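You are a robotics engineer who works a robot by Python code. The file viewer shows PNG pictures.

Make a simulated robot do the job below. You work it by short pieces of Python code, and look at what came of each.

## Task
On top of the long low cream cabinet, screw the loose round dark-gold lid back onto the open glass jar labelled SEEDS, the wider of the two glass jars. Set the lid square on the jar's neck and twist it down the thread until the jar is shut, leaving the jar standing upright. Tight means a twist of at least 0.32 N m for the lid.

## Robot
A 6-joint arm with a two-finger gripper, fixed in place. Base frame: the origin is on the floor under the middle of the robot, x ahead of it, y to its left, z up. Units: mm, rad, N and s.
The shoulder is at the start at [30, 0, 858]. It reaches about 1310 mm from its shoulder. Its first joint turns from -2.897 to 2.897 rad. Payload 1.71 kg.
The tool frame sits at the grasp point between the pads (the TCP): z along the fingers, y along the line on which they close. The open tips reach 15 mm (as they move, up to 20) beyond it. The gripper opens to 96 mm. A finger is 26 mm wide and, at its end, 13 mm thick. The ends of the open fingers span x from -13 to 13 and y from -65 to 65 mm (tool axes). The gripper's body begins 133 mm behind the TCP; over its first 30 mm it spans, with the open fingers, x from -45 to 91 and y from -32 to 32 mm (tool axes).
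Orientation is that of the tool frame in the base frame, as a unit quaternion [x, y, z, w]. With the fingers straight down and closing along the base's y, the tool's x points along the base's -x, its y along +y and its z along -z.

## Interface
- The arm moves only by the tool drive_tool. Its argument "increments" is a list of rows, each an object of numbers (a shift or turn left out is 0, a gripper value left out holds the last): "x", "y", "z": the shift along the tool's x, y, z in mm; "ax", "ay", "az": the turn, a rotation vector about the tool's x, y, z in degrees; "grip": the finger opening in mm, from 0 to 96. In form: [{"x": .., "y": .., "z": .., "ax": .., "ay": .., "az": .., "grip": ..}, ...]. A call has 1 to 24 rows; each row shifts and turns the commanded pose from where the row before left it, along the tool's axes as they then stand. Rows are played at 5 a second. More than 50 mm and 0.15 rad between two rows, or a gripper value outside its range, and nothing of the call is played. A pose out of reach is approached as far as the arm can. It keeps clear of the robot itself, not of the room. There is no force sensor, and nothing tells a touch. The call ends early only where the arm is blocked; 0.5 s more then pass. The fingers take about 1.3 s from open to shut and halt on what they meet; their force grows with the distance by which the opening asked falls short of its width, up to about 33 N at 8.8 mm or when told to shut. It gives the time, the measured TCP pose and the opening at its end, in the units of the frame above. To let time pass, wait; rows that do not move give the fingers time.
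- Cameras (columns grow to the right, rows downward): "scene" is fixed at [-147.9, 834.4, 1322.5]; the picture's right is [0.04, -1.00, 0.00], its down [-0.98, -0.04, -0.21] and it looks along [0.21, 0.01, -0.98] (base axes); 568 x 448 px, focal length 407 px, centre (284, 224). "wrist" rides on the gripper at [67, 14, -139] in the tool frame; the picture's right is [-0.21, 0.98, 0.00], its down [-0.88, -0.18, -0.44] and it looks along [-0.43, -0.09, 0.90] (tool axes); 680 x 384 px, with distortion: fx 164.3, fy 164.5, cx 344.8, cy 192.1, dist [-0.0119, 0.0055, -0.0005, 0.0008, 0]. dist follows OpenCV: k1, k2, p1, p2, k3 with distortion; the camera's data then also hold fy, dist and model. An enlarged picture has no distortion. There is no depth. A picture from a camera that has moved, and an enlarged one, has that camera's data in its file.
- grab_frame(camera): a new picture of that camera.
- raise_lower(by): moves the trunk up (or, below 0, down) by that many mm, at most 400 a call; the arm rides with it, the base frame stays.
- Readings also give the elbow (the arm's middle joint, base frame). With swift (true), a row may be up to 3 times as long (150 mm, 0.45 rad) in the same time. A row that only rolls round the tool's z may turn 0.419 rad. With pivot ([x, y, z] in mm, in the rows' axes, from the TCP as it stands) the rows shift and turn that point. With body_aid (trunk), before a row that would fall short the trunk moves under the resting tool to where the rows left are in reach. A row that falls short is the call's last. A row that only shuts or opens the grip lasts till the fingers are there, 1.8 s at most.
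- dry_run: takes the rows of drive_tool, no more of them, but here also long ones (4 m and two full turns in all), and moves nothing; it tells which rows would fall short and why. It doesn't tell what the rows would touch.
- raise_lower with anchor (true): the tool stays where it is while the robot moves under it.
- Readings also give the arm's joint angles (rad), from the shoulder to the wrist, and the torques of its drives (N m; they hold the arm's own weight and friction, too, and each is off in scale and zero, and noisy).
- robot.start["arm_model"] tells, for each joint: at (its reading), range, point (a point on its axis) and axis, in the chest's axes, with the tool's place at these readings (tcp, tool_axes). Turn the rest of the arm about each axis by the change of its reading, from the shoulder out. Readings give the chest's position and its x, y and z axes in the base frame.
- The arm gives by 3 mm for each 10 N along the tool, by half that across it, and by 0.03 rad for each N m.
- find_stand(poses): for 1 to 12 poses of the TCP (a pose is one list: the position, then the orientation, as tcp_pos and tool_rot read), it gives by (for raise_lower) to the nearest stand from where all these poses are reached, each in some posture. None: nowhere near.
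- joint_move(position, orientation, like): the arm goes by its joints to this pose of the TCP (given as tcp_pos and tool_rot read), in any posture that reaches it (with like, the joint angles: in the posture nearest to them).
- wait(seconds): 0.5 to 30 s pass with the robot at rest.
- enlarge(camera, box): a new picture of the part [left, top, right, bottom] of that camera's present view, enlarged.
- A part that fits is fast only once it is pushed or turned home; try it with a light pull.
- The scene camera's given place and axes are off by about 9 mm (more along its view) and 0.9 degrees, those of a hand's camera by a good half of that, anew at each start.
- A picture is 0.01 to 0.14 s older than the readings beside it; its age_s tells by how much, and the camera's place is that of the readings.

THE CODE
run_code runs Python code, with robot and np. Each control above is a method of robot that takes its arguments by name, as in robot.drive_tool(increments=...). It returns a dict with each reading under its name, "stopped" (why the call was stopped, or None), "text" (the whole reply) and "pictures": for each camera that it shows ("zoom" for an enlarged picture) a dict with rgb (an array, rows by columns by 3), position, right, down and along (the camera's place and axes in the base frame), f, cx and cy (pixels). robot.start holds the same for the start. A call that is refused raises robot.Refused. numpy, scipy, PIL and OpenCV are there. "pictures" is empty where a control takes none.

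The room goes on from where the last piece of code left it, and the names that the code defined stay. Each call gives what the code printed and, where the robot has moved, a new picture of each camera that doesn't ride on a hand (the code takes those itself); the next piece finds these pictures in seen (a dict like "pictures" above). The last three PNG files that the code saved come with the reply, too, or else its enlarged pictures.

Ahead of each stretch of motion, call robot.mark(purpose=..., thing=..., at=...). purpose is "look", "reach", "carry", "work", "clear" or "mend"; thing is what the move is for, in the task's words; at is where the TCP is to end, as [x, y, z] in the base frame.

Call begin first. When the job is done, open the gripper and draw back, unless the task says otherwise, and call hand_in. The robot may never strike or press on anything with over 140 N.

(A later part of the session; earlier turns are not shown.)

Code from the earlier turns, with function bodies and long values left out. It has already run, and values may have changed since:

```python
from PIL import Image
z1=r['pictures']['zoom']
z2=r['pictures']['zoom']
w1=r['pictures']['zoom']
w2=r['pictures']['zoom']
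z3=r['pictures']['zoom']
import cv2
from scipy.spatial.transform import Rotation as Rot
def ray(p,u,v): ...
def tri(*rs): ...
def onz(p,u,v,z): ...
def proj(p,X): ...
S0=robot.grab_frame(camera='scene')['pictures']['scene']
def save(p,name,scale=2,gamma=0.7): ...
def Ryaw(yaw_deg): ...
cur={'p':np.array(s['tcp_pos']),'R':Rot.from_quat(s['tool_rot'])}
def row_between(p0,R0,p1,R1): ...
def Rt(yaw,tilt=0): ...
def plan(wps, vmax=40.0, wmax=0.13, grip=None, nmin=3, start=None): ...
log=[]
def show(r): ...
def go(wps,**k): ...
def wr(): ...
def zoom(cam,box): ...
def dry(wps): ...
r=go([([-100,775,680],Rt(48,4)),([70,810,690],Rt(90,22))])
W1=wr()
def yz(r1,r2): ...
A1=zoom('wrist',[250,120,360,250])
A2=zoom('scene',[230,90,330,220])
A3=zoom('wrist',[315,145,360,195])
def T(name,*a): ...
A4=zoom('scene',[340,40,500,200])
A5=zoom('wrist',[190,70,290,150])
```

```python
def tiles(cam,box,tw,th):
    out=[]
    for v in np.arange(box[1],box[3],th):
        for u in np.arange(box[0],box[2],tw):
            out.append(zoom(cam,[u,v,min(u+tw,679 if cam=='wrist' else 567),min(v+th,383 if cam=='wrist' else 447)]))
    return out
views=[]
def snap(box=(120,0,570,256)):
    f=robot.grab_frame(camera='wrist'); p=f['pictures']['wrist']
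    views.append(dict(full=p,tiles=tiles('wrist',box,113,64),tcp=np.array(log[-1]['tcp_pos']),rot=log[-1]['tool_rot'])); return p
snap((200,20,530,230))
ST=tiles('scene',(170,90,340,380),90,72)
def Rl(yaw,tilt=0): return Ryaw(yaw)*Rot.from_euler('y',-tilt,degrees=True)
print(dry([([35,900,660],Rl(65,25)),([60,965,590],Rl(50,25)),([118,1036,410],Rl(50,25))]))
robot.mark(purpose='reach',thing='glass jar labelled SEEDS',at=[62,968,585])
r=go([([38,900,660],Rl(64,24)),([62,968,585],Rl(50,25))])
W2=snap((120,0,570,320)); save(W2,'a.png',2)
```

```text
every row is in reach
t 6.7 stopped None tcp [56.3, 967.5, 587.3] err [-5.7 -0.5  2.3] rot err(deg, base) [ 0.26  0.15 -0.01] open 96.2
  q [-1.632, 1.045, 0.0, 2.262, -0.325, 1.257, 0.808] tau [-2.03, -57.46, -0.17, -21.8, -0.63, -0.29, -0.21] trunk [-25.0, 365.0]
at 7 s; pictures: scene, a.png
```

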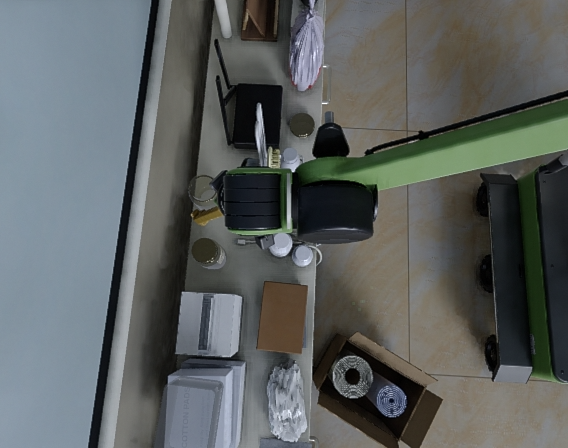

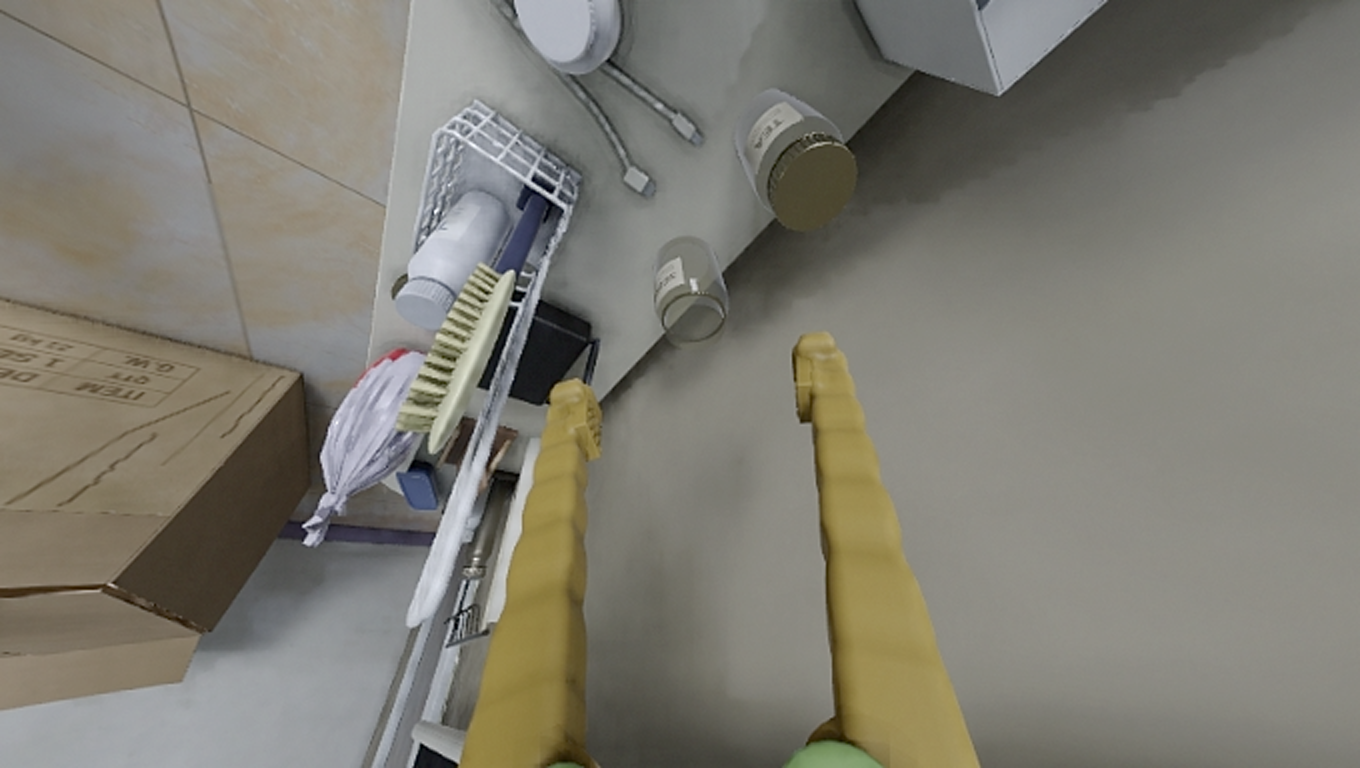

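```python
B1=zoom('scene',[180,90,400,260]); save(B1,'a.png',2,0.6)
B2=zoom('wrist',[310,110,390,180]); save(B2,'b.png',2,0.8)
B3=zoom('wrist',[300,30,440,120]); save(B3,'c.png',2,0.8)
print(log[-1]['text'])
```

```text
time: 6.7
tcp_pos: [56.3, 967.5, 587.3]
tool_rot: [-0.412, 0.885, 0.094, 0.196]
opening: 96.2
joint angles: [-1.632, 1.045, 0.0, 2.262, -0.325, 1.257, 0.808]
joint torques: [-2.03, -57.46, -0.17, -21.8, -0.63, -0.29, -0.21]
elbow: [4.2, 429.2, 1109.6]
joints allow a turn about the tool's z of: [2.094, -3.665]
trunk travel left (down, up): [-25.0, 365.0]
chest position: [13.0, 0.7, 859.0]
chest axes: [[0.9999, -0.0002, -0.0153], [0.0002, 1.0, -0.0002], [0.0153, 0.0002, 0.9999]]
at 7 s; pictures: a.png, b.png, c.png
```

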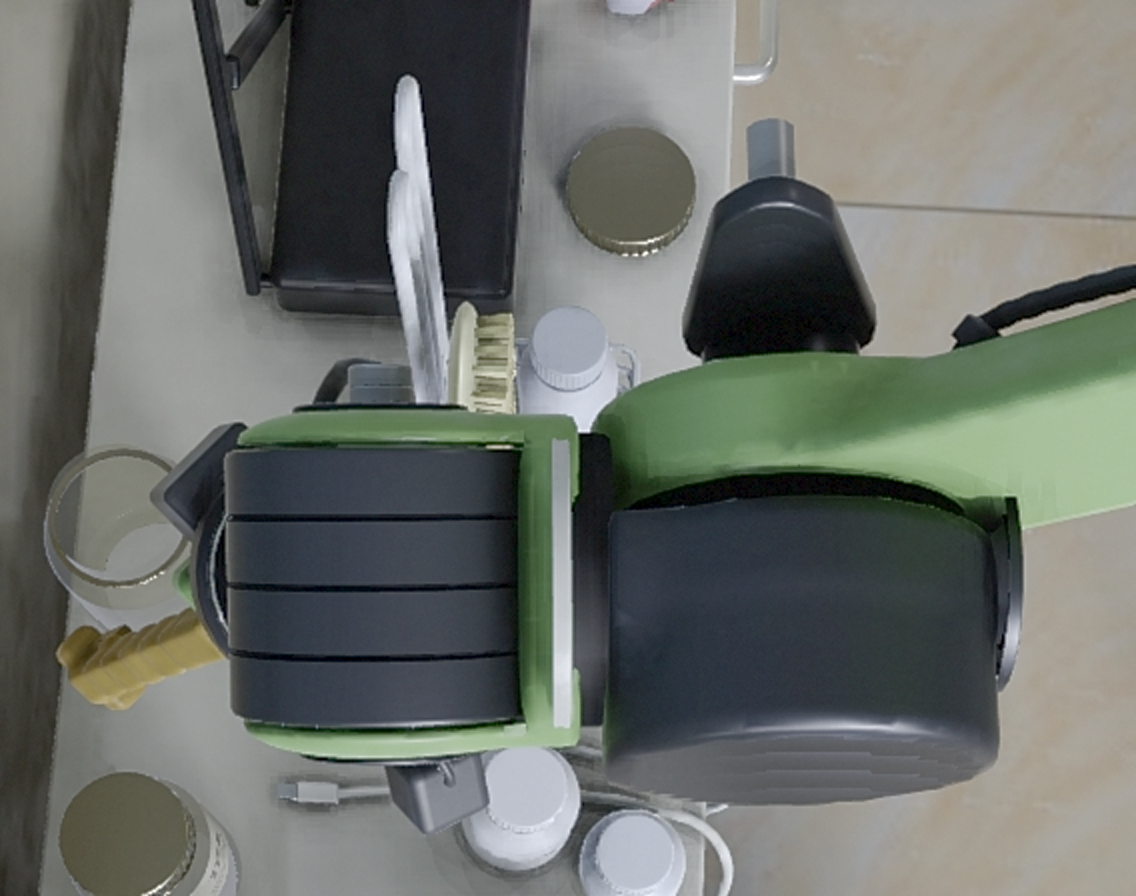

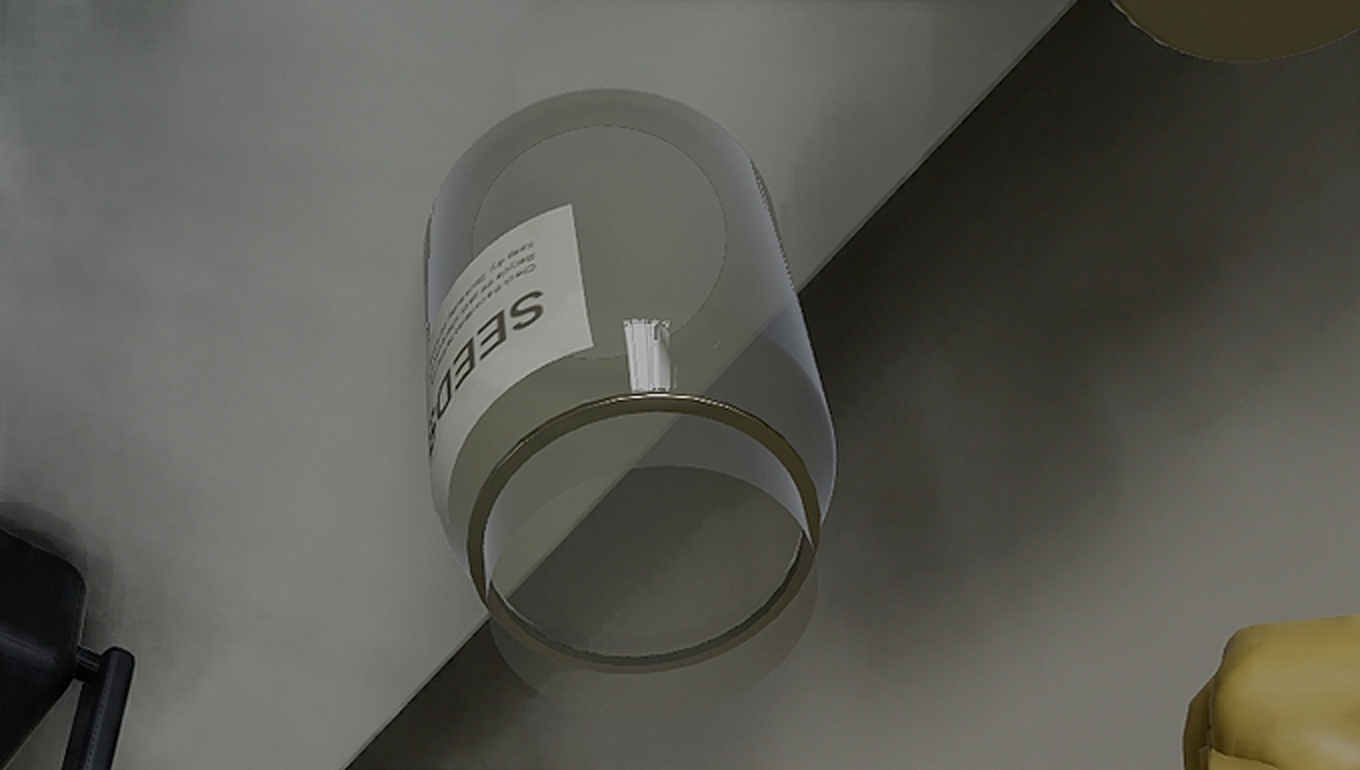

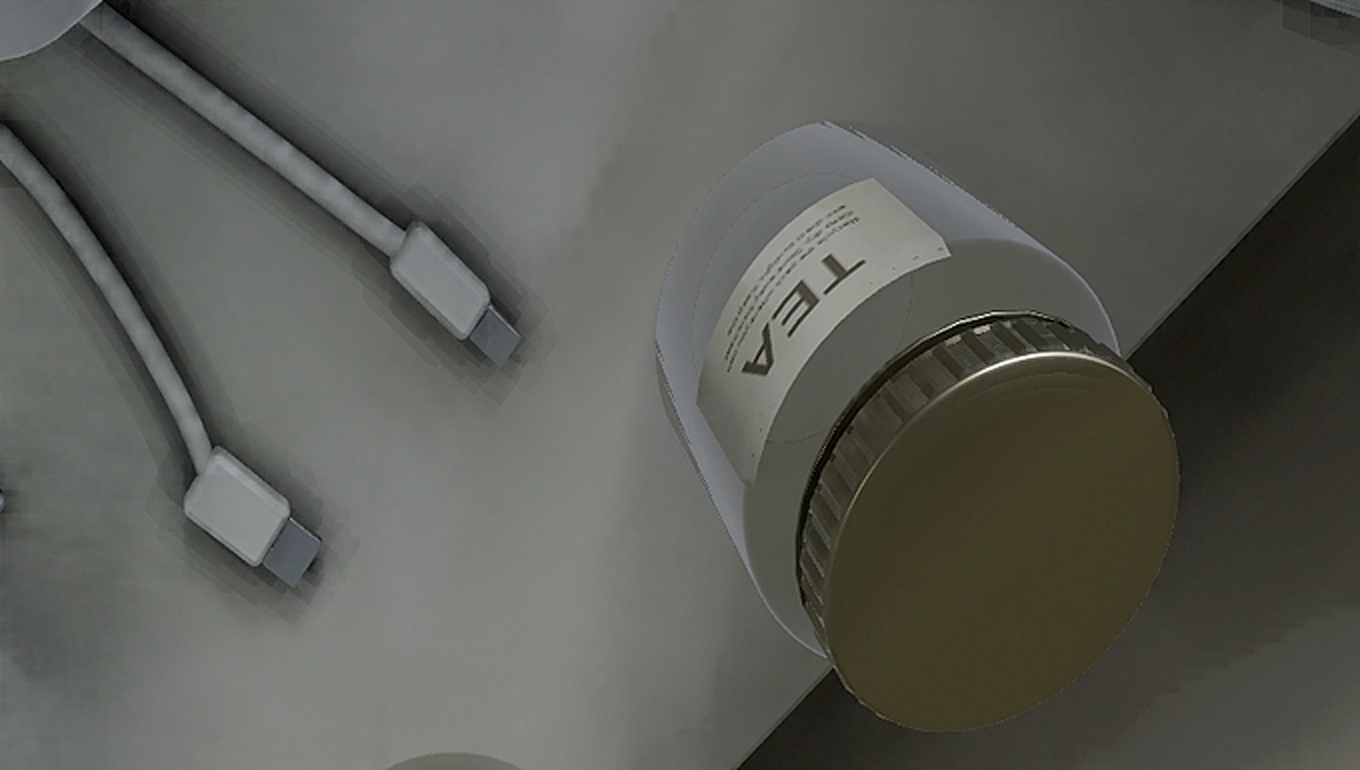

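```python
from scipy.optimize import least_squares
# each picture belongs to a station (camera position)
def key(p): return tuple(np.round(p['position'],1))
def basis(p):
    M=np.stack([p['right'],p['down'],p['along']],1); U,_,Vt=np.linalg.svd(M); return U@Vt
def nrm(p,u,v):
    if 'dist' in p:
        K=np.array([[p['f'],0,p['cx']],[0,p.get('fy',p['f']),p['cy']],[0,0,1.]])
        return cv2.undistortPoints(np.array([[[u,v]]],float),K,np.array(p['dist'],float))[0,0]
    return np.array([(u-p['cx'])/p['f'],(v-p['cy'])/p['f']])
SK=key(S0)
PTS={
 'sl_top':[(A3,361,192),(B2,297,173.5),(z3,329,281)],
 'sl_bot':[(A3,356.5,124),(B2,285.5,102.5),(z3,361,323),(w1,276,234)],
 'tl_top':[(B3,474.5,128.5),(A1,588,109.5),(z1,309,382),(w1,323,119)],
 'tl_bot':[(B3,437,89),(A1,578,83),(z1,322,390),(w1,278,85)],
 'tl_top2':[(B3,376,241),(A3,627,116)],
 'tl_bot2':[(B3,348.5,201),(A3,602,45.5)],
 'usb2':[(B3,153.5,282),(A1,448,57),(z1,395,217),(w1,190,188)],
 'usb1':[(B3,256,175.5),(A1,507,54),(z1,373,304),(w1,206,130)],
 'ring':[(B2,322,266.5),(A3,323,272),(z3,230,193),(w1,362,299)],
 'tea':[(B3,502,271),(A1,574.5,154),(z1,261,337),(w1,398,167)],
 'lid':[(A5,305,207),(z2,299,218),(w2,332,250)],
}
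def cam(p,x,st):
    C=np.array(p['position'],float); M=basis(p); k=key(p)
    if k==SK: dt,dr=x[6:9],x[9:12]
    else:
        dt,dr=x[0:3],x[3:6]
        if k in st:
            i=12+6*st[k]; dt=dt+x[i:i+3]; dr=dr+x[i+3:i+6]
    return C+M@dt, M@Rot.from_rotvec(dr).as_matrix()
def BA(PTS,verbose=True):
    st={}
    for o in PTS.values():
        for p,_,_ in o:
            if key(p)!=SK and key(p) not in st: st[key(p)]=len(st)
    n0=12+6*len(st); names=list(PTS)
    X0=np.concatenate([tri(*[ray(*o) for o in PTS[n]])[0] for n in names])
    obs=[(j,p,nrm(p,u,v)) for j,n in enumerate(names) for p,u,v in PTS[n]]
    sig=np.concatenate([[3]*3,[np.radians(.35)]*3,[5,5,8],[np.radians(.55)]*3]+[[.5]*3+[np.radians(.08)]*3]*len(st))
    def f(x):
        res=[x[:n0]/sig]; cache={}
        for j,p,ab in obs:
            k=key(p)
            if k not in cache: cache[k]=cam(p,x,st)
            C,M=cache[k]; c=M.T@(x[n0+3*j:n0+3*j+3]-C)
            res.append((c[:2]/c[2]-ab)*p['f']/(1.5 if 'dist' not in p else 0.7))
        return np.concatenate(res)
    sol=least_squares(f,np.concatenate([np.zeros(n0),X0]),loss='soft_l1',x_scale='jac')
    x=sol.x; cov=np.linalg.inv(sol.jac.T@sol.jac); sd=np.sqrt(np.diag(cov))
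    if verbose:
        print('wrist',np.round(x[:3],1),np.round(np.degrees(x[3:6]),2),'sd',np.round(sd[:3],1),np.round(np.degrees(sd[3:6]),2))
        print('scene',np.round(x[6:9],1),np.round(np.degrees(x[9:12]),2))
        rr=f(x)[n0:].reshape(-1,2);i=0
        for j,n in enumerate(names):
            m=len(PTS[n]); print(n,np.round(x[n0+3*j:n0+3*j+3],1),np.round(sd[n0+3*j:n0+3*j+3],1),np.round(np.linalg.norm(rr[i:i+m],axis=1),1)); i+=m
    return x[:n0],st
CAL=BA(PTS)
def fix(p):
    C,M=cam(p,*CAL); q=dict(p); q.update(position=C,right=M[:,0],down=M[:,1],along=M[:,2]); return q
# arm outline from the scene picture
tcp=np.array(log[-1]['tcp_pos']); Rm=Rot.from_quat(log[-1]['tool_rot'])
j6=tcp-252*Rm.apply([0,0,1]); a1=-log[-1]['joint angles'][0]; rad=np.array([np.cos(a1),np.sin(a1),0]); tan=np.array([np.sin(a1),-np.cos(a1),0])
print('j6',j6)
for nm,(u,v) in dict(pin=(770,122),conetip=(770,180),conebaseL=(684,325),conebaseR=(876,325),green=(780,355),greenL=(596,420),darkL=(605,760),darkR=(1000,740),barrelL=(228,580),knob=(380,366),barrel_low=(380,765)).items():
    X=onz(fix(B1),u/2,v/2,j6[2]); print(nm,np.round([(X-j6)@rad,(X-j6)@tan],0))
```

```text
wrist [-1.9  0.6  1.3] [ 0.04  0.18 -0.03] sd [2.  2.6 2.2] [0.21 0.19 0.21]
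scene [-1.   2.   3.5] [ 0.04 -0.44 -0.7 ]
sl_top [  95.3 1010.4  419.4] [1.4 1.6 4.7] [1.4 0.8 0.2]
sl_bot [  94. 1008.  379.] [1.5 1.6 5. ] [0.5 0.5 0.5 1.3]
tl_top [-47.5 994.4 424.7] [1.3 1.4 4.5] [0.6 0.3 1.8 0.5]
tl_bot [-48.6 993.3 381.8] [1.3 1.4 4.7] [0.6 0.3 0.3 0.8]
tl_top2 [ -8.1 992.9 426.8] [1.3 2.  5.3] [0.8 0.9]
tl_bot2 [ -7.2 993.5 381.4] [1.3 1.9 5.4] [0.1 0.1]
usb2 [ 74.7 963.  332.3] [1.7 1.6 5.6] [0.6 0.4 0.3 1.3]
usb1 [ 14.1 972.2 336.4] [1.4 1.5 5.2] [0.3 0.3 0.1 0.5]
ring [ 117.2 1039.   428. ] [1.5 1.8 4.7] [1.4 0.3 0.2 0.9]
tea [ -29.3 1017.2  457.9] [1.3 1.6 4.4] [1.1 1.8 1.2 0.5]
lid [331.  818.8 342.2] [3.6 2.1 6.4] [0.4 0.2 0.4]
j6 [-11.58992433 884.89148848 815.49025395]
pin [-101.  123.]
conetip [-100.  107.]
conebaseL [-77.  67.]
conebaseR [-126.   67.]
green [-102.   59.]
greenL [-55.  42.]
darkL [-56. -45.]
darkR [-152.  -41.]
barrelL [37.  1.]
knob [ 0. 57.]
barrel_low [ -1. -46.]
at 7 s; pictures: none, as the robot has not moved
```

```python
def circ(c,r,n=90):
    a=np.linspace(0,2*np.pi,n); return np.stack([c[0]+r*np.cos(a),c[1]+r*np.sin(a),np.full(n,c[2])],1)
def fitcirc(obs,x0,fixed={}):
    idx=[i for i in range(4) if i not in fixed]
    def full(y):
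        x=np.array(x0,float); x[idx]=y
        for i,v in fixed.items(): x[i]=v
        return x
    def f(y):
        x=full(y); return np.array([np.linalg.norm(onz(p,u,v,x[2])[:2]-x[:2])-x[3] for p,pts in obs for u,v in pts])
    so=least_squares(f,np.array(x0,float)[idx]); return np.round(full(so.x),1),round(float(np.std(so.fun)),2)
h=lambda L:[(u/2,v/2) for u,v in L]
fB2,fA3,fz3,fz2,fA5,fA2=map(fix,(B2,A3,z3,z2,A5,A2))
print('ring',fitcirc([(fB2,h([(467,545),(652,393),(820,520),(640,673),(520,440),(780,435)])),(fA3,h([(485,555),(640,427),(806,545),(650,660)])),(fz3,[(117,195),(235,83),(344,195),(225,302)])],[117,1039,428,32]))
print('mouth',fitcirc([(fB2,h([(665,465),(655,722),(492,620),(817,590),(760,490)])),(fA3,h([(650,495),(650,706),(502,610),(797,595)]))],[117,1039,447,29]))
print('base inner',fitcirc([(fB2,h([(605,126),(726,240),(474,240),(600,358)])),(fA3,h([(625,147),(748,240),(507,245)])),(fz3,[(290,201),(205,280),(288,370)])],[117,1039,328,28]))
print('lid top',fitcirc([(fz2,[(220,220),(300,146),(378,218),(300,290)]),(fA5,h([(470,360),(550,293),(747,470),(680,536),(660,328)]))],[331,819,342,32]))
def overlay(p,curves,name,scale=2,gamma=0.7):
    im=(255*(p['rgb']/255.)**gamma).astype(np.uint8); im=cv2.resize(im,None,fx=scale,fy=scale,interpolation=cv2.INTER_CUBIC)
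    for c,col in curves:
        for q in proj(p,c):
            if np.all(np.abs(q)<5000): cv2.circle(im,(int(round(q[0]*scale)),int(round(q[1]*scale))),1,col,-1)
    Image.fromarray(im).save(name)
overlay(fB2,[(circ([117,1039,420],36),(255,0,0)),(circ([117,1039,332],36),(0,255,0)),(circ([117,1039,428],32),(0,255,255))],'a.png')
T('tissue top corner',(fix(W1),843/2,318/2),(fix(S0),483/2,592/2))
T('tissue top back',(fix(W1),840/2,352/2),(fix(S0),364/2,585/2),(fix(W2),999/2,96/2))
print('tissue foot',onz(fix(W1),808/2,243/2,326),onz(fix(W2),886/2,60/2,326),onz(fix(W1),806/2,303/2,326))
T('book corner',(fix(W1),804/2,225/2),(fix(S0),528/2,563/2))
T('pill',(fix(W1),729/2,222/2),(fix(S0),563/2,484/2))
T('brush top',(fix(A1),668/2,422/2),(fA2,500/2,398/2),(fix(W2),436/2,451/2))
T('hanger2',(fix(W2),422/2,620/2),(fA2,412/2,222/2))
save(zoom('scene',[175,215,325,320]),'b.png',2,0.7)
```

```text
ring (array([ 117. , 1038.3,  430.3,   32. ]), 0.11)
mouth (array([ 117.2, 1038.7,  445.9,   29. ]), 0.34)
base inner (array([ 117.1, 1038.7,  332.4,   27.2]), 0.07)
lid top (array([328.1, 819. , 348.1,  31.6]), 0.23)
tissue top corner [-108.3  933.6  514.9] [16.9 16.9]
tissue top back [-121.2 1051.6  467.7] [4.8 1.3 3.5]
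tissue foot [-118.35609624  953.9587511   326.        ] [-120.88803648 1058.86846351  326.        ] [-123.22053791 1063.39674009  326.        ]
book corner [-84.  888.  402.2] [0.4 0.4]
pill [  5.6 854.6 422.2] [1.4 1.4]
brush top [147.3 883.4 603.4] [3.2 4.2 1.4]
hanger2 [171.7 903.3 664.6] [0.6 0.6]
at 7 s; pictures: a.png, b.png
```

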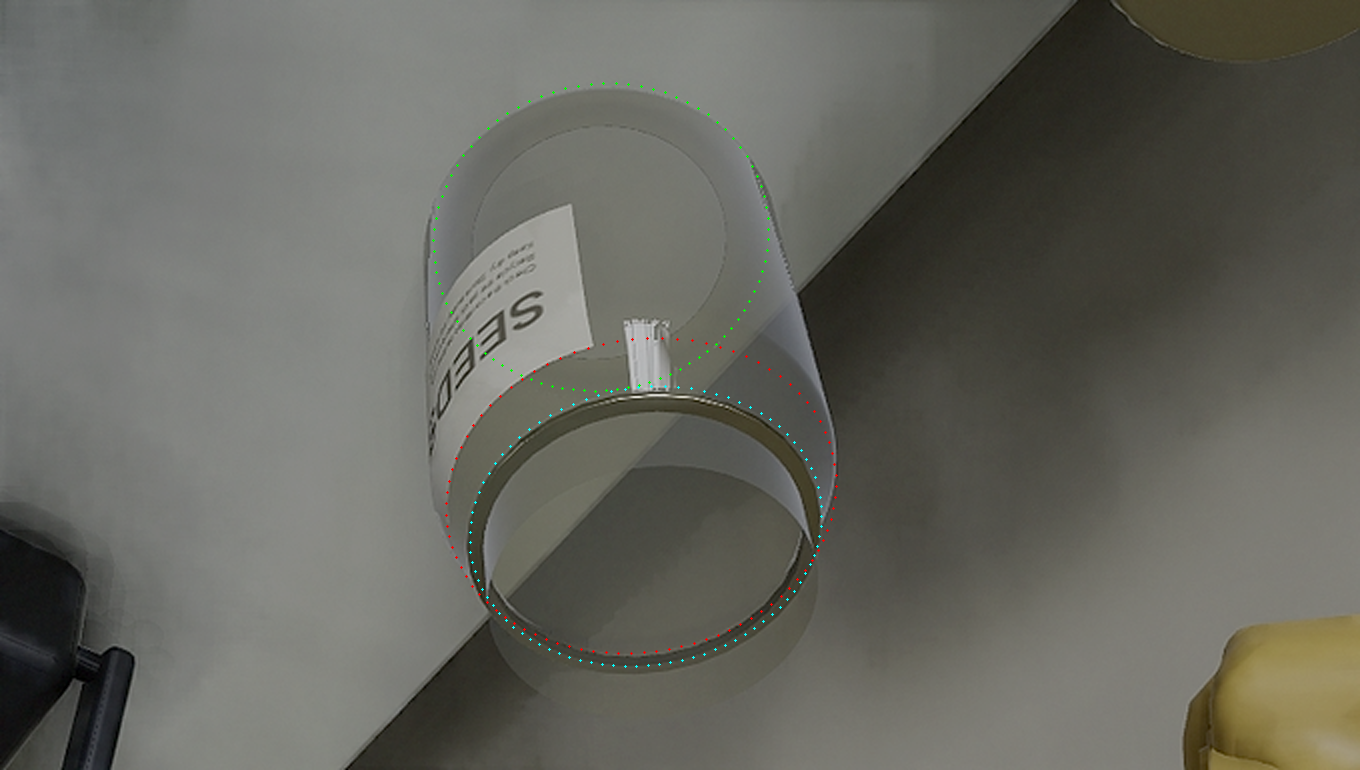

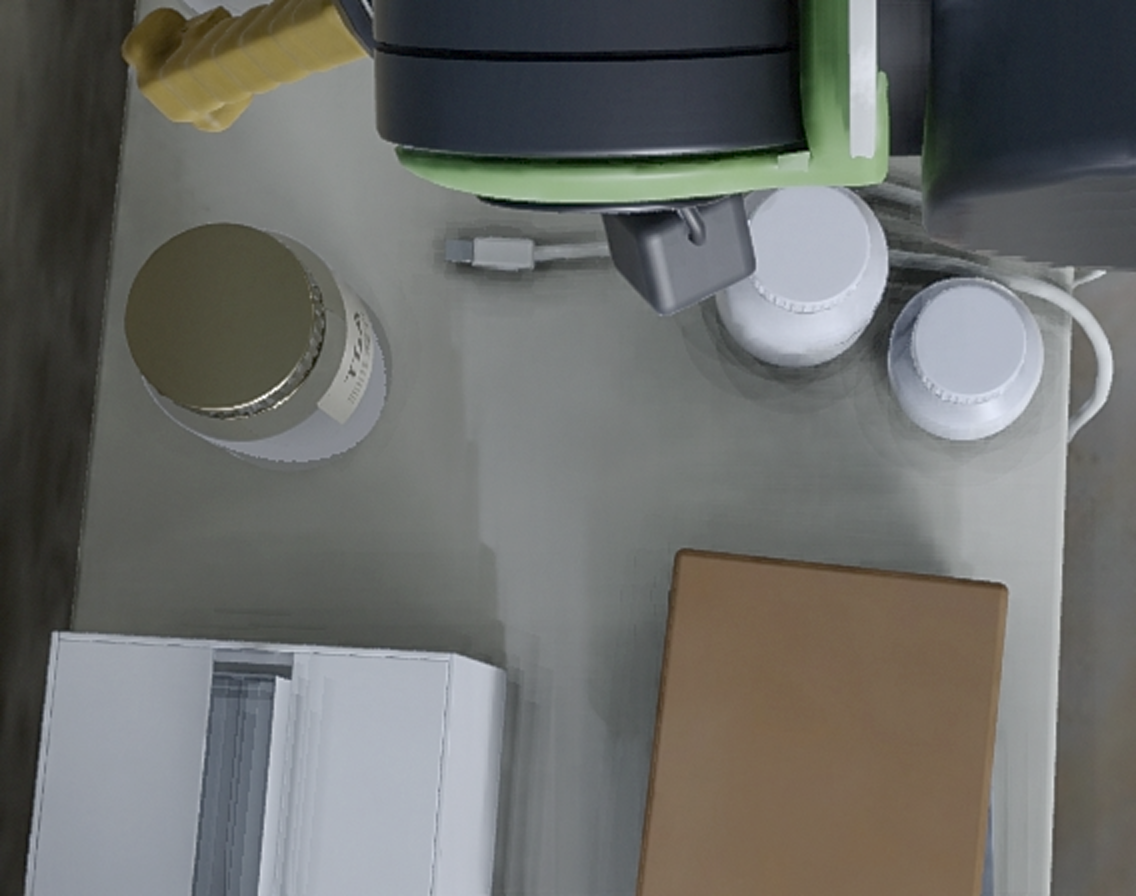

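```python
JAR=np.array([117.1,1038.6,410.]); Rg=Rl(60,40); zg=Rg.apply([0,0,1])
SPOT=np.array([-38,921,410.])
print(dry([(JAR-85*zg,Rg),(JAR,Rg),(JAR+[-8,-12,30],Rg),([55,960,515],Rl(72,40)),(SPOT+[0,0,105],Rl(87,40)),(SPOT,Rl(87,40)),(SPOT+[0,-70,90],Rl(87,40))]))
def off(): return np.array(log[-1]['tcp_pos'])-cur['p']
robot.mark(purpose='reach',thing='glass jar labelled SEEDS',at=[float(a) for a in JAR])
o=off()
r=go([(JAR-80*zg-o,Rg)],vmax=30,wmax=0.1)
print('target',JAR-80*zg, r['chest position'])
W3=snap((230,60,460,250)); save(W3,'a.png',2)
C1=zoom('wrist',[270,110,430,230]); f=fix(C1)
overlay(f,[(circ([117.1,1038.6,446],29),(255,0,0)),(circ([117.1,1038.6,332.4],27.2),(0,255,0)),(circ([117.1,1038.6,430.3],32),(0,255,255))],'b.png')
```

```text
every row is in reach
t 9.5 stopped None tcp [96.7, 994.8, 469.9] err [-0.4  0.2  0.9] rot err(deg, base) [ 0.25  0.35 -0.11] open 96.2
  q [-1.599, 1.227, 0.0, 2.478, -0.426, 0.99, 0.679] tau [-2.3, -59.29, 0.14, -18.81, -0.91, -0.52, -0.25] trunk [-25.0, 365.0]
target [ 91.38849561 994.06636806 471.28355545] [13.0, 0.8, 859.0]
at 10 s; pictures: scene, a.png, b.png
```

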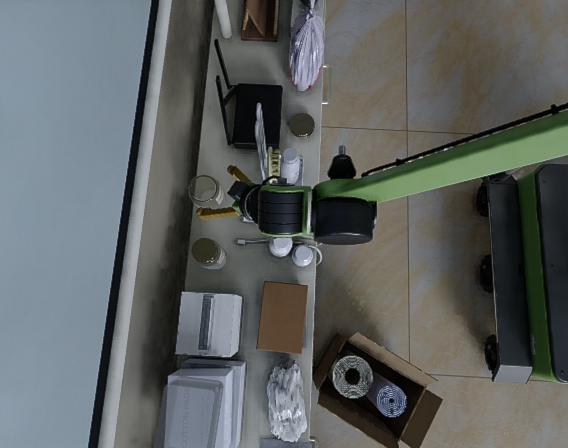

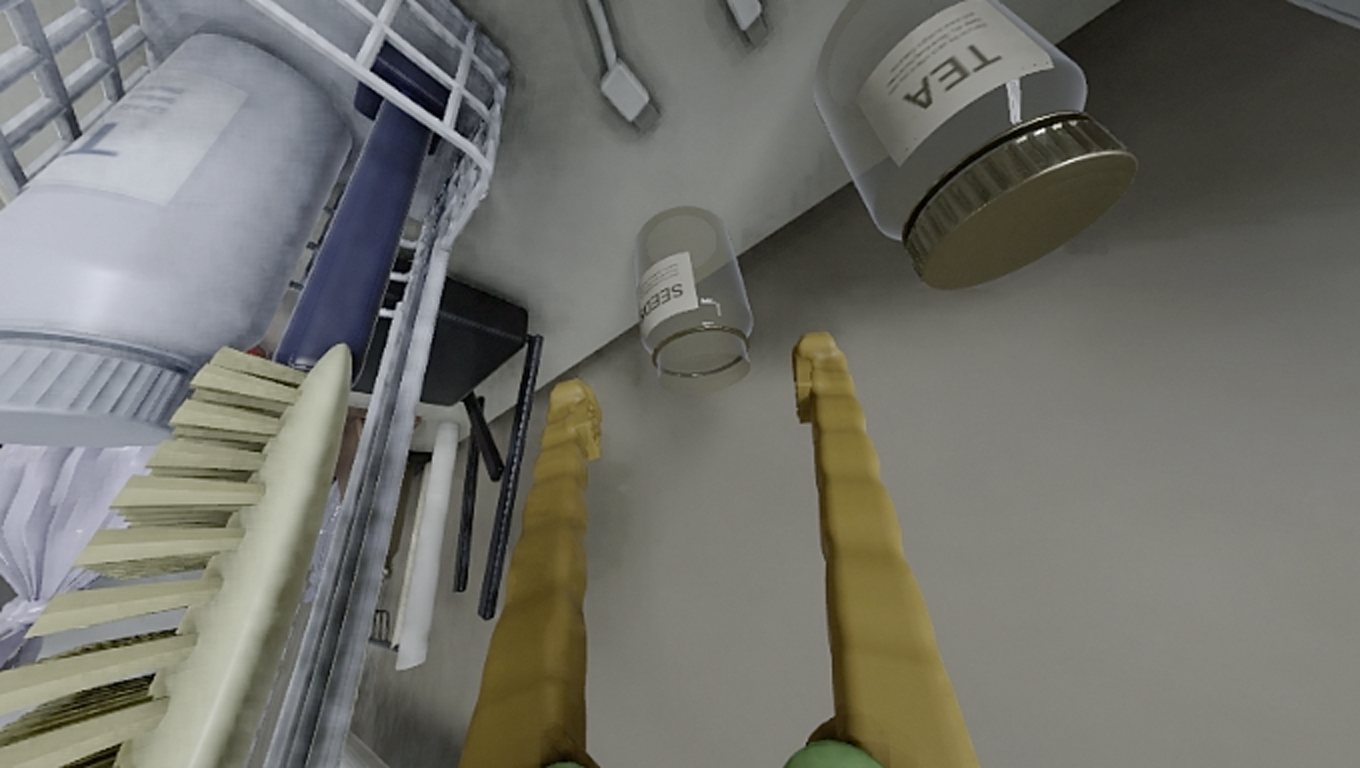

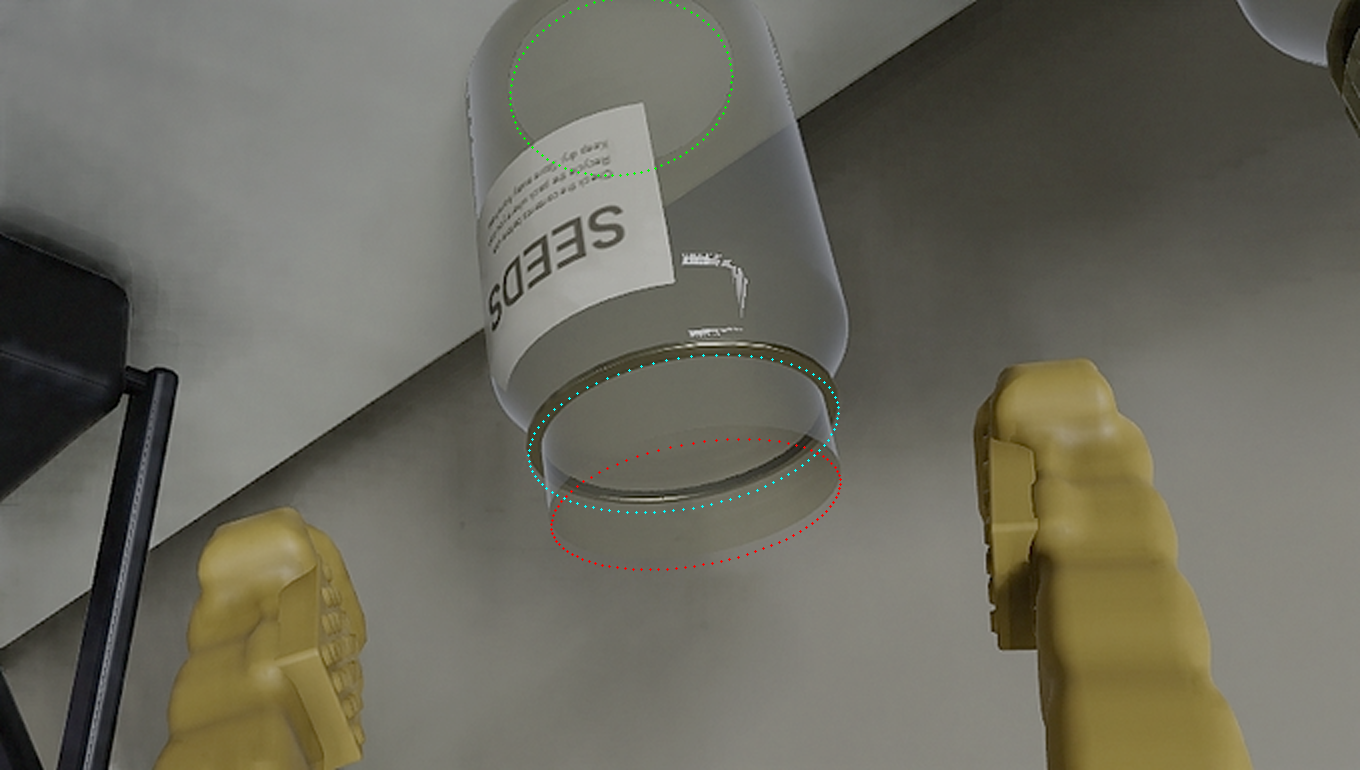

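```python
C2=zoom('wrist',[290,0,400,75]); save(C2,'a.png',2,0.8)
C3=zoom('wrist',[410,0,580,150]); save(C3,'b.png',2,0.8)
PTS['sl_top'].append((C1,337.5,141.5)); PTS['sl_bot'].append((C1,321.5,51.5))
CAL=BA(PTS)
# finger pad corners in the tool frame
def tool_ray(p,u,v,r=None):
    r=r or log[-1]; Rm=Rot.from_quat(r['tool_rot']); o,d=ray(p,u,v); return Rm.inv().apply(o-np.array(r['tcp_pos'])),Rm.inv().apply(d)
f=fix(C1)
for nm,(u,v),y in [('R pad near',(999,649),48),('R pad mid',(991,523),48),('R pad far',(991,440),48),('L pad near',(361,760),-48),('L pad mid',(316,650),-48),('L pad far',(318,567),-48)]:
    o,d=tool_ray(f,u/2,v/2); print(nm,np.round(o+d*(y-o[1])/d[1],1), np.round(o+d*(13-o[0])/d[0],1))
```

```text
wrist [-2.5 -0.5  3.2] [0.2  0.18 0.03] sd [1.8 2.4 1.9] [0.18 0.15 0.2 ]
scene [-0.8  1.6  4. ] [-0.03 -0.44 -0.71]
sl_top [  95.8 1011.   414.9] [1.4 1.6 2.9] [1.4 1.1 0.2 0.2]
sl_bot [  94.3 1008.5  374.1] [1.4 1.6 3.2] [0.6 0.8 0.6 1.1 0.5]
tl_top [-47.8 994.9 420.9] [1.3 1.4 3.5] [0.7 0.3 1.8 0.6]
tl_bot [-49.  993.7 377.9] [1.3 1.4 3.7] [0.6 0.2 0.3 0.7]
tl_top2 [ -8.1 993.5 422.6] [1.3 1.9 4. ] [0.8 0.9]
tl_bot2 [ -7.3 994.  376.9] [1.3 1.8 4.1] [0.  0.1]
usb2 [ 74.9 963.2 327.5] [1.6 1.6 4.2] [0.7 0.3 0.3 1.5]
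usb1 [ 14.  972.4 332.1] [1.4 1.5 4. ] [0.3 0.3 0.2 0.3]
ring [ 117.7 1039.6  423.7] [1.4 1.7 3.3] [1.2 0.2 0.3 0.8]
tea [ -29.4 1017.7  454.2] [1.3 1.6 3.4] [0.9 1.9 1.  0.5]
lid [332.8 818.7 336.3] [3.2 2.1 4.5] [0.4 0.3 0.4]
R pad near [-30.1  48.    1. ] [ 13.   32.2 -59.4]
R pad mid [-7.4 48.   0.5] [ 13.   38.3 -36.4]
R pad far [ 7.2 48.  -2.5] [ 13.   44.6 -15.2]
L pad near [-17.3 -48.  -17.1] [ 13.  -27.1 -59.6]
L pad mid [  1.8 -48.  -17. ] [ 13.  -38.1 -37.2]
L pad far [  9.3 -48.   -6.9] [ 13.  -44.4 -14.9]
at 10 s; pictures: a.png, b.png
```

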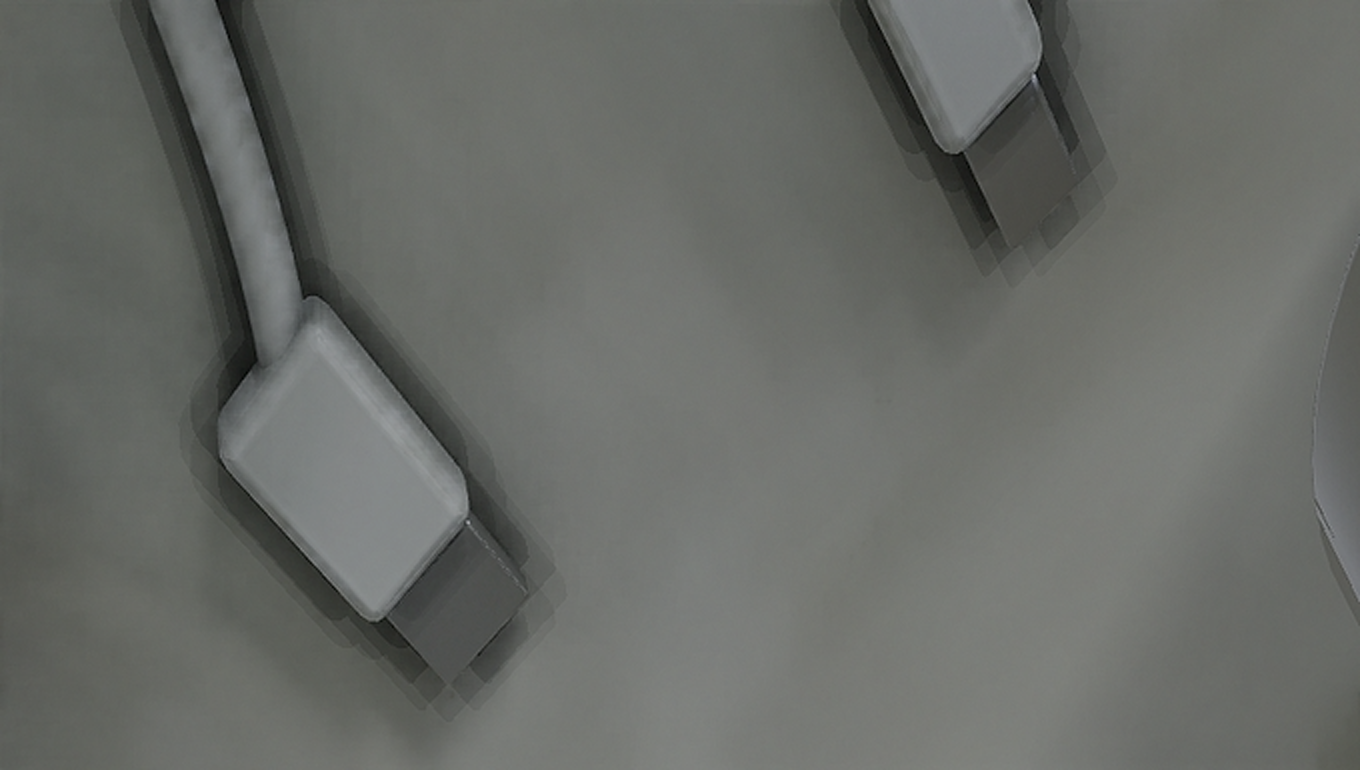

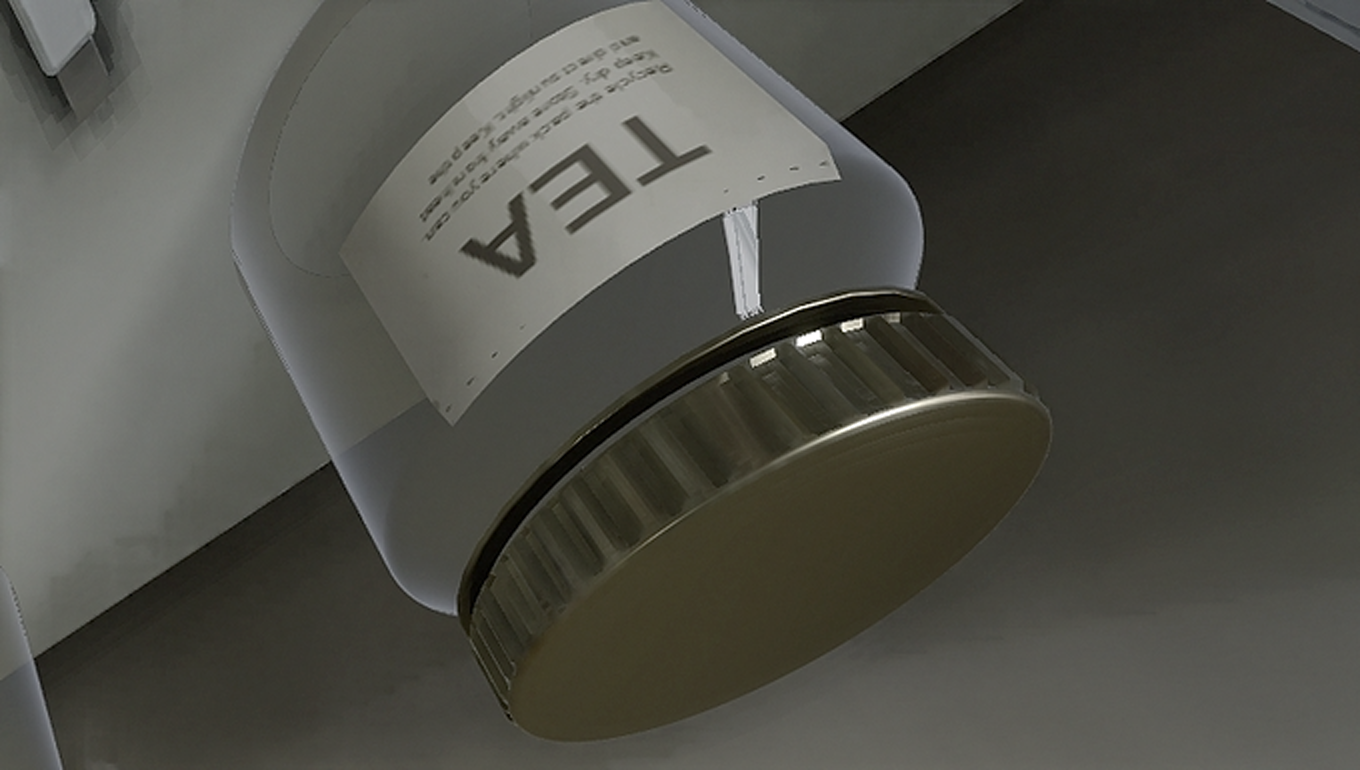

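```python
PTS['tl_top'].append((C3,420,90)); PTS['tl_top2'].append((C3,226.5,212.5)); PTS['tl_bot2'].append((C3,170.5,125))
PTS['usb2'].append((C2,244.5,318.5)); PTS['usb1'].append((C2,522,105))
CAL=BA(PTS)
fB2,fA3,fz3,fC1=map(fix,(B2,A3,z3,C1))
ring=fitcirc([(fB2,h([(467,545),(652,393),(820,520),(640,673),(520,440),(780,435)])),(fA3,h([(485,555),(640,427),(806,545),(650,660)])),(fz3,[(117,195),(235,83),(344,195),(225,302)]),(fC1,h([(527,445),(838,395),(720,341),(660,503)]))],[117,1039,428,32]); print('ring',ring)
print('mouth',fitcirc([(fB2,h([(665,465),(655,722),(492,620),(817,590),(760,490)])),(fA3,h([(650,495),(650,706),(502,610),(797,595)])),(fC1,h([(551,515),(839,468),(700,428)]))],[117,1039,447,29]))
JAR=np.array([ring[0][0],ring[0][1],403.])
r=go([(JAR,Rg)],vmax=25)
W4=wr(); save(W4,'a.png',2)
D1=zoom('wrist',[260,90,440,250]); f=fix(D1)
overlay(f,[(circ([*JAR[:2],ring[0][2]],32),(0,255,255))],'b.png')
```

```text
wrist [-2.2 -1.1  3.7] [0.15 0.21 0.06] sd [1.8 2.5 1.8] [0.17 0.14 0.2 ]
scene [-0.6  1.5  5.9] [-0.07 -0.46 -0.69]
sl_top [  95.1 1010.6  415.3] [1.3 1.6 3. ] [1.3 1.  0.1 0.5]
sl_bot [  93.5 1008.1  375. ] [1.3 1.6 3.2] [0.7 0.6 0.6 0.9 0.3]
tl_top [-48.3 994.  422.8] [1.2 1.3 3.1] [1.3 0.4 1.8 0.9 0.4]
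tl_bot [-49.3 993.4 378.7] [1.2 1.4 3.6] [0.6 0.2 0.4 0.8]
tl_top2 [ -8.4 993.5 422.9] [1.3 1.5 3.2] [1.5 0.5 0.4]
tl_bot2 [ -8.1 993.4 378.3] [1.2 1.7 3.5] [0.5 0.5 0.6]
usb2 [ 73.6 962.9 330.1] [1.5 1.7 4. ] [1.  0.8 0.3 1.1 0.3]
usb1 [ 13.3 972.  332.8] [1.3 1.5 3.6] [0.6 0.2 0.3 0.6 0.3]
ring [ 116.7 1039.   424.4] [1.4 1.7 3.2] [1.5 0.2 0.3 1. ]
tea [ -29.8 1017.2  454.8] [1.3 1.6 3.3] [1.  1.9 1.  0.5]
lid [330.6 818.7 337.9] [2.8 2.1 4.2] [0.3 0.2 0.3]
ring (array([ 116.8, 1038.7,  426.1,   32. ]), 0.15)
mouth (array([ 117.2, 1039.5,  441.2,   29.1]), 0.35)
t 11.2 stopped None tcp [117.2, 1037.7, 404.3] err [ 0.4 -1.   1.3] rot err(deg, base) [ 0.16  0.3  -0.15] open 96.2
  q [-1.573, 1.4, 0.0, 2.417, -0.41, 0.979, 0.651] tau [-2.12, -62.42, 0.13, -19.0, -0.62, -0.7, -0.2] trunk [-25.0, 365.0]
at 11 s; pictures: scene, a.png, b.png
```

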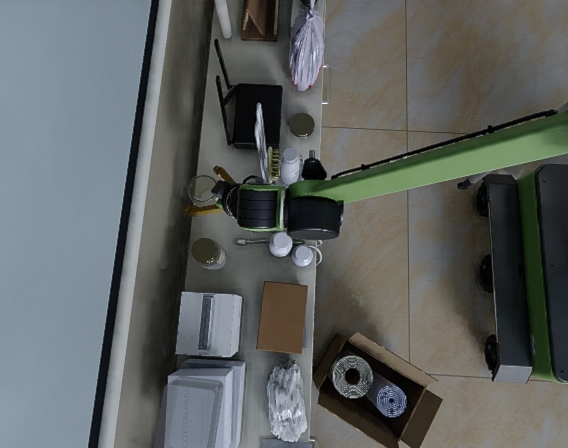

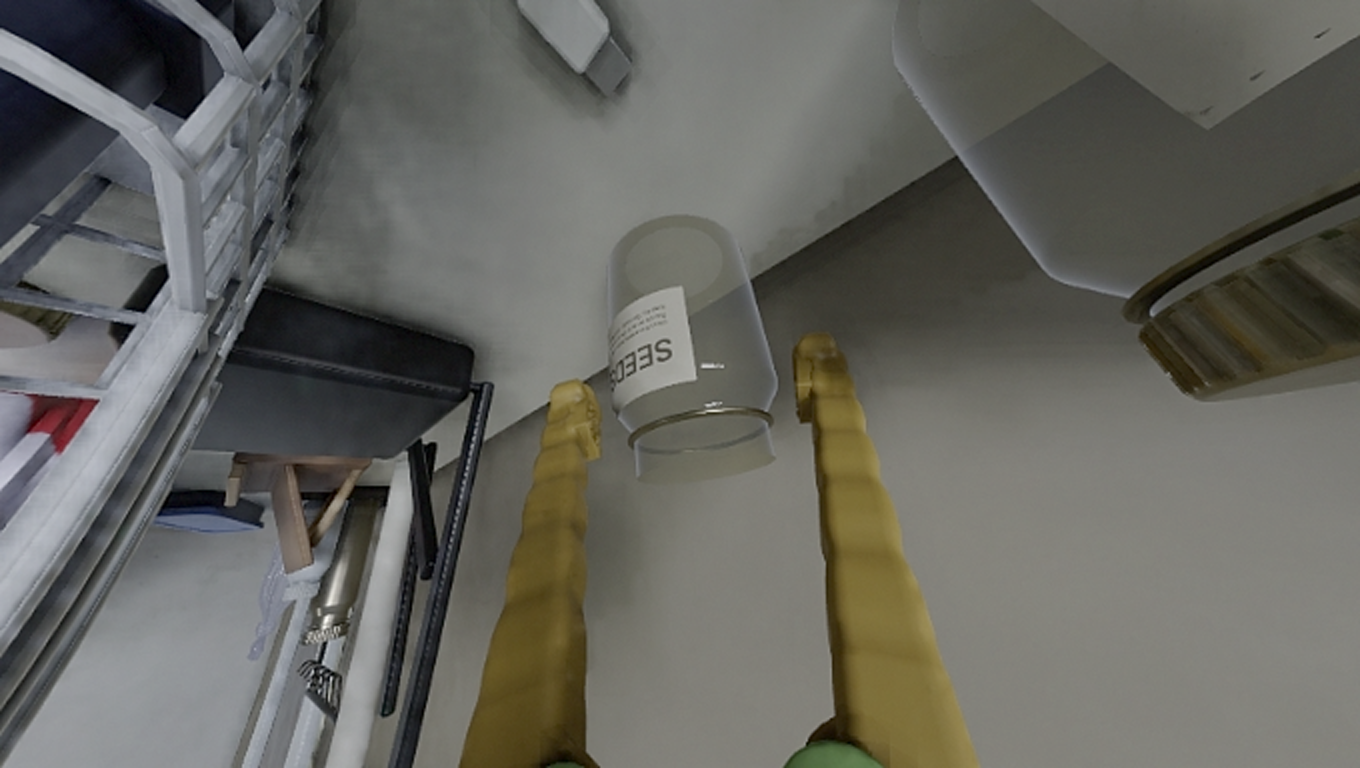

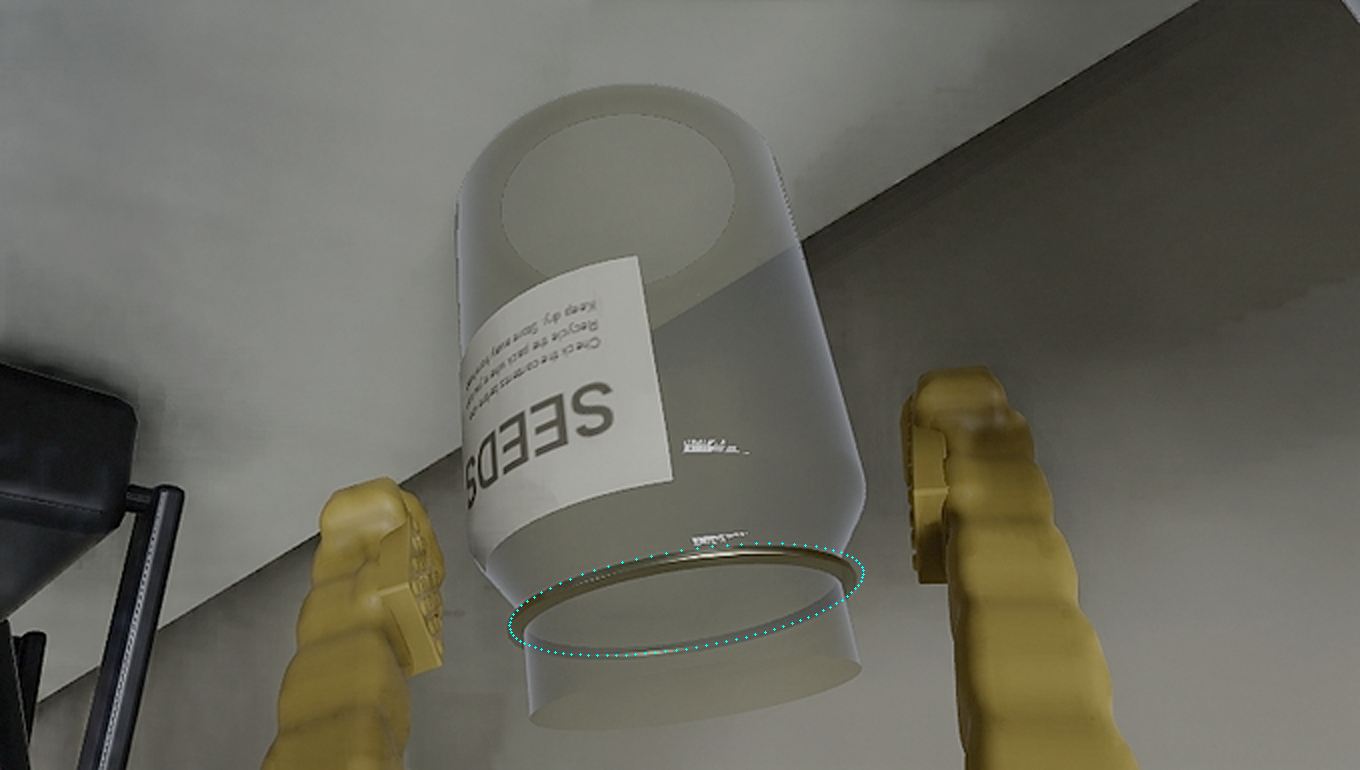

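```python
PTS['sl_top'].append((D1,336,240.5)); PTS['sl_bot'].append((D1,318.5,128.5))
PTS['tl_top2'].append((W4,603.5,64.5)); PTS['usb2'].append((W4,310,40.5))
CAL=BA(PTS)
r=robot.drive_tool(increments=[{'grip':62}]); show(r)
GR=r
D2=zoom('wrist',[260,90,440,250]); f=fix(D2)
overlay(f,[(circ([*JAR[:2],ring[0][2]],32),(0,255,255))],'b.png')
```

```text
wrist [-1.5 -0.8  2.2] [-0.01  0.13 -0.05] sd [1.6 2.4 1.7] [0.15 0.12 0.19]
scene [-0.7  1.7  3.4] [-0.01 -0.45 -0.73]
sl_top [  95.5 1010.9  416.6] [1.2 1.5 2.8] [1.3 0.9 0.1 0.3 0.4]
sl_bot [  93.8 1008.4  376.5] [1.2 1.5 2.9] [0.7 0.6 0.6 0.9 0.4 0.2]
tl_top [-48.1 994.3 423.8] [1.2 1.3 3. ] [0.9 0.4 1.7 0.7 0.3]
tl_bot [-49.1 993.5 380. ] [1.2 1.4 3.5] [0.6 0.2 0.4 0.8]
tl_top2 [ -8.2 994.1 423.9] [1.2 1.3 2.8] [2.1 0.3 0.3 0.4]
tl_bot2 [ -7.7 993.6 379.5] [1.2 1.6 3.4] [0.4 0.5 0.6]
usb2 [ 73.9 963.  332. ] [1.4 1.6 3.8] [0.9 0.9 0.2 1.1 0.4 0.2]
usb1 [ 13.8 972.3 334.3] [1.2 1.5 3.5] [0.6 0.2 0.2 0.6 0.2]
ring [ 117.  1039.4  426.1] [1.3 1.6 3. ] [1.6 0.2 0.2 0.9]
tea [ -29.8 1017.4  456.2] [1.3 1.6 3.2] [1.1 2.  1.2 0.6]
lid [331.1 818.9 340.5] [2.6 2.  3.9] [0.3 0.2 0.4]
t 12.2 stopped None tcp [117.2, 1038.6, 404.9] err [ 0.4 -0.1  1.9] rot err(deg, base) [ 0.02  0.46 -0.01] open 76.7
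  q [-1.574, 1.4, 0.0, 2.416, -0.41, 0.979, 0.653] tau [-2.08, -62.16, -0.19, -18.78, -0.79, -0.54, -0.25] trunk [-25.0, 365.0]
at 12 s; pictures: scene, b.png
```

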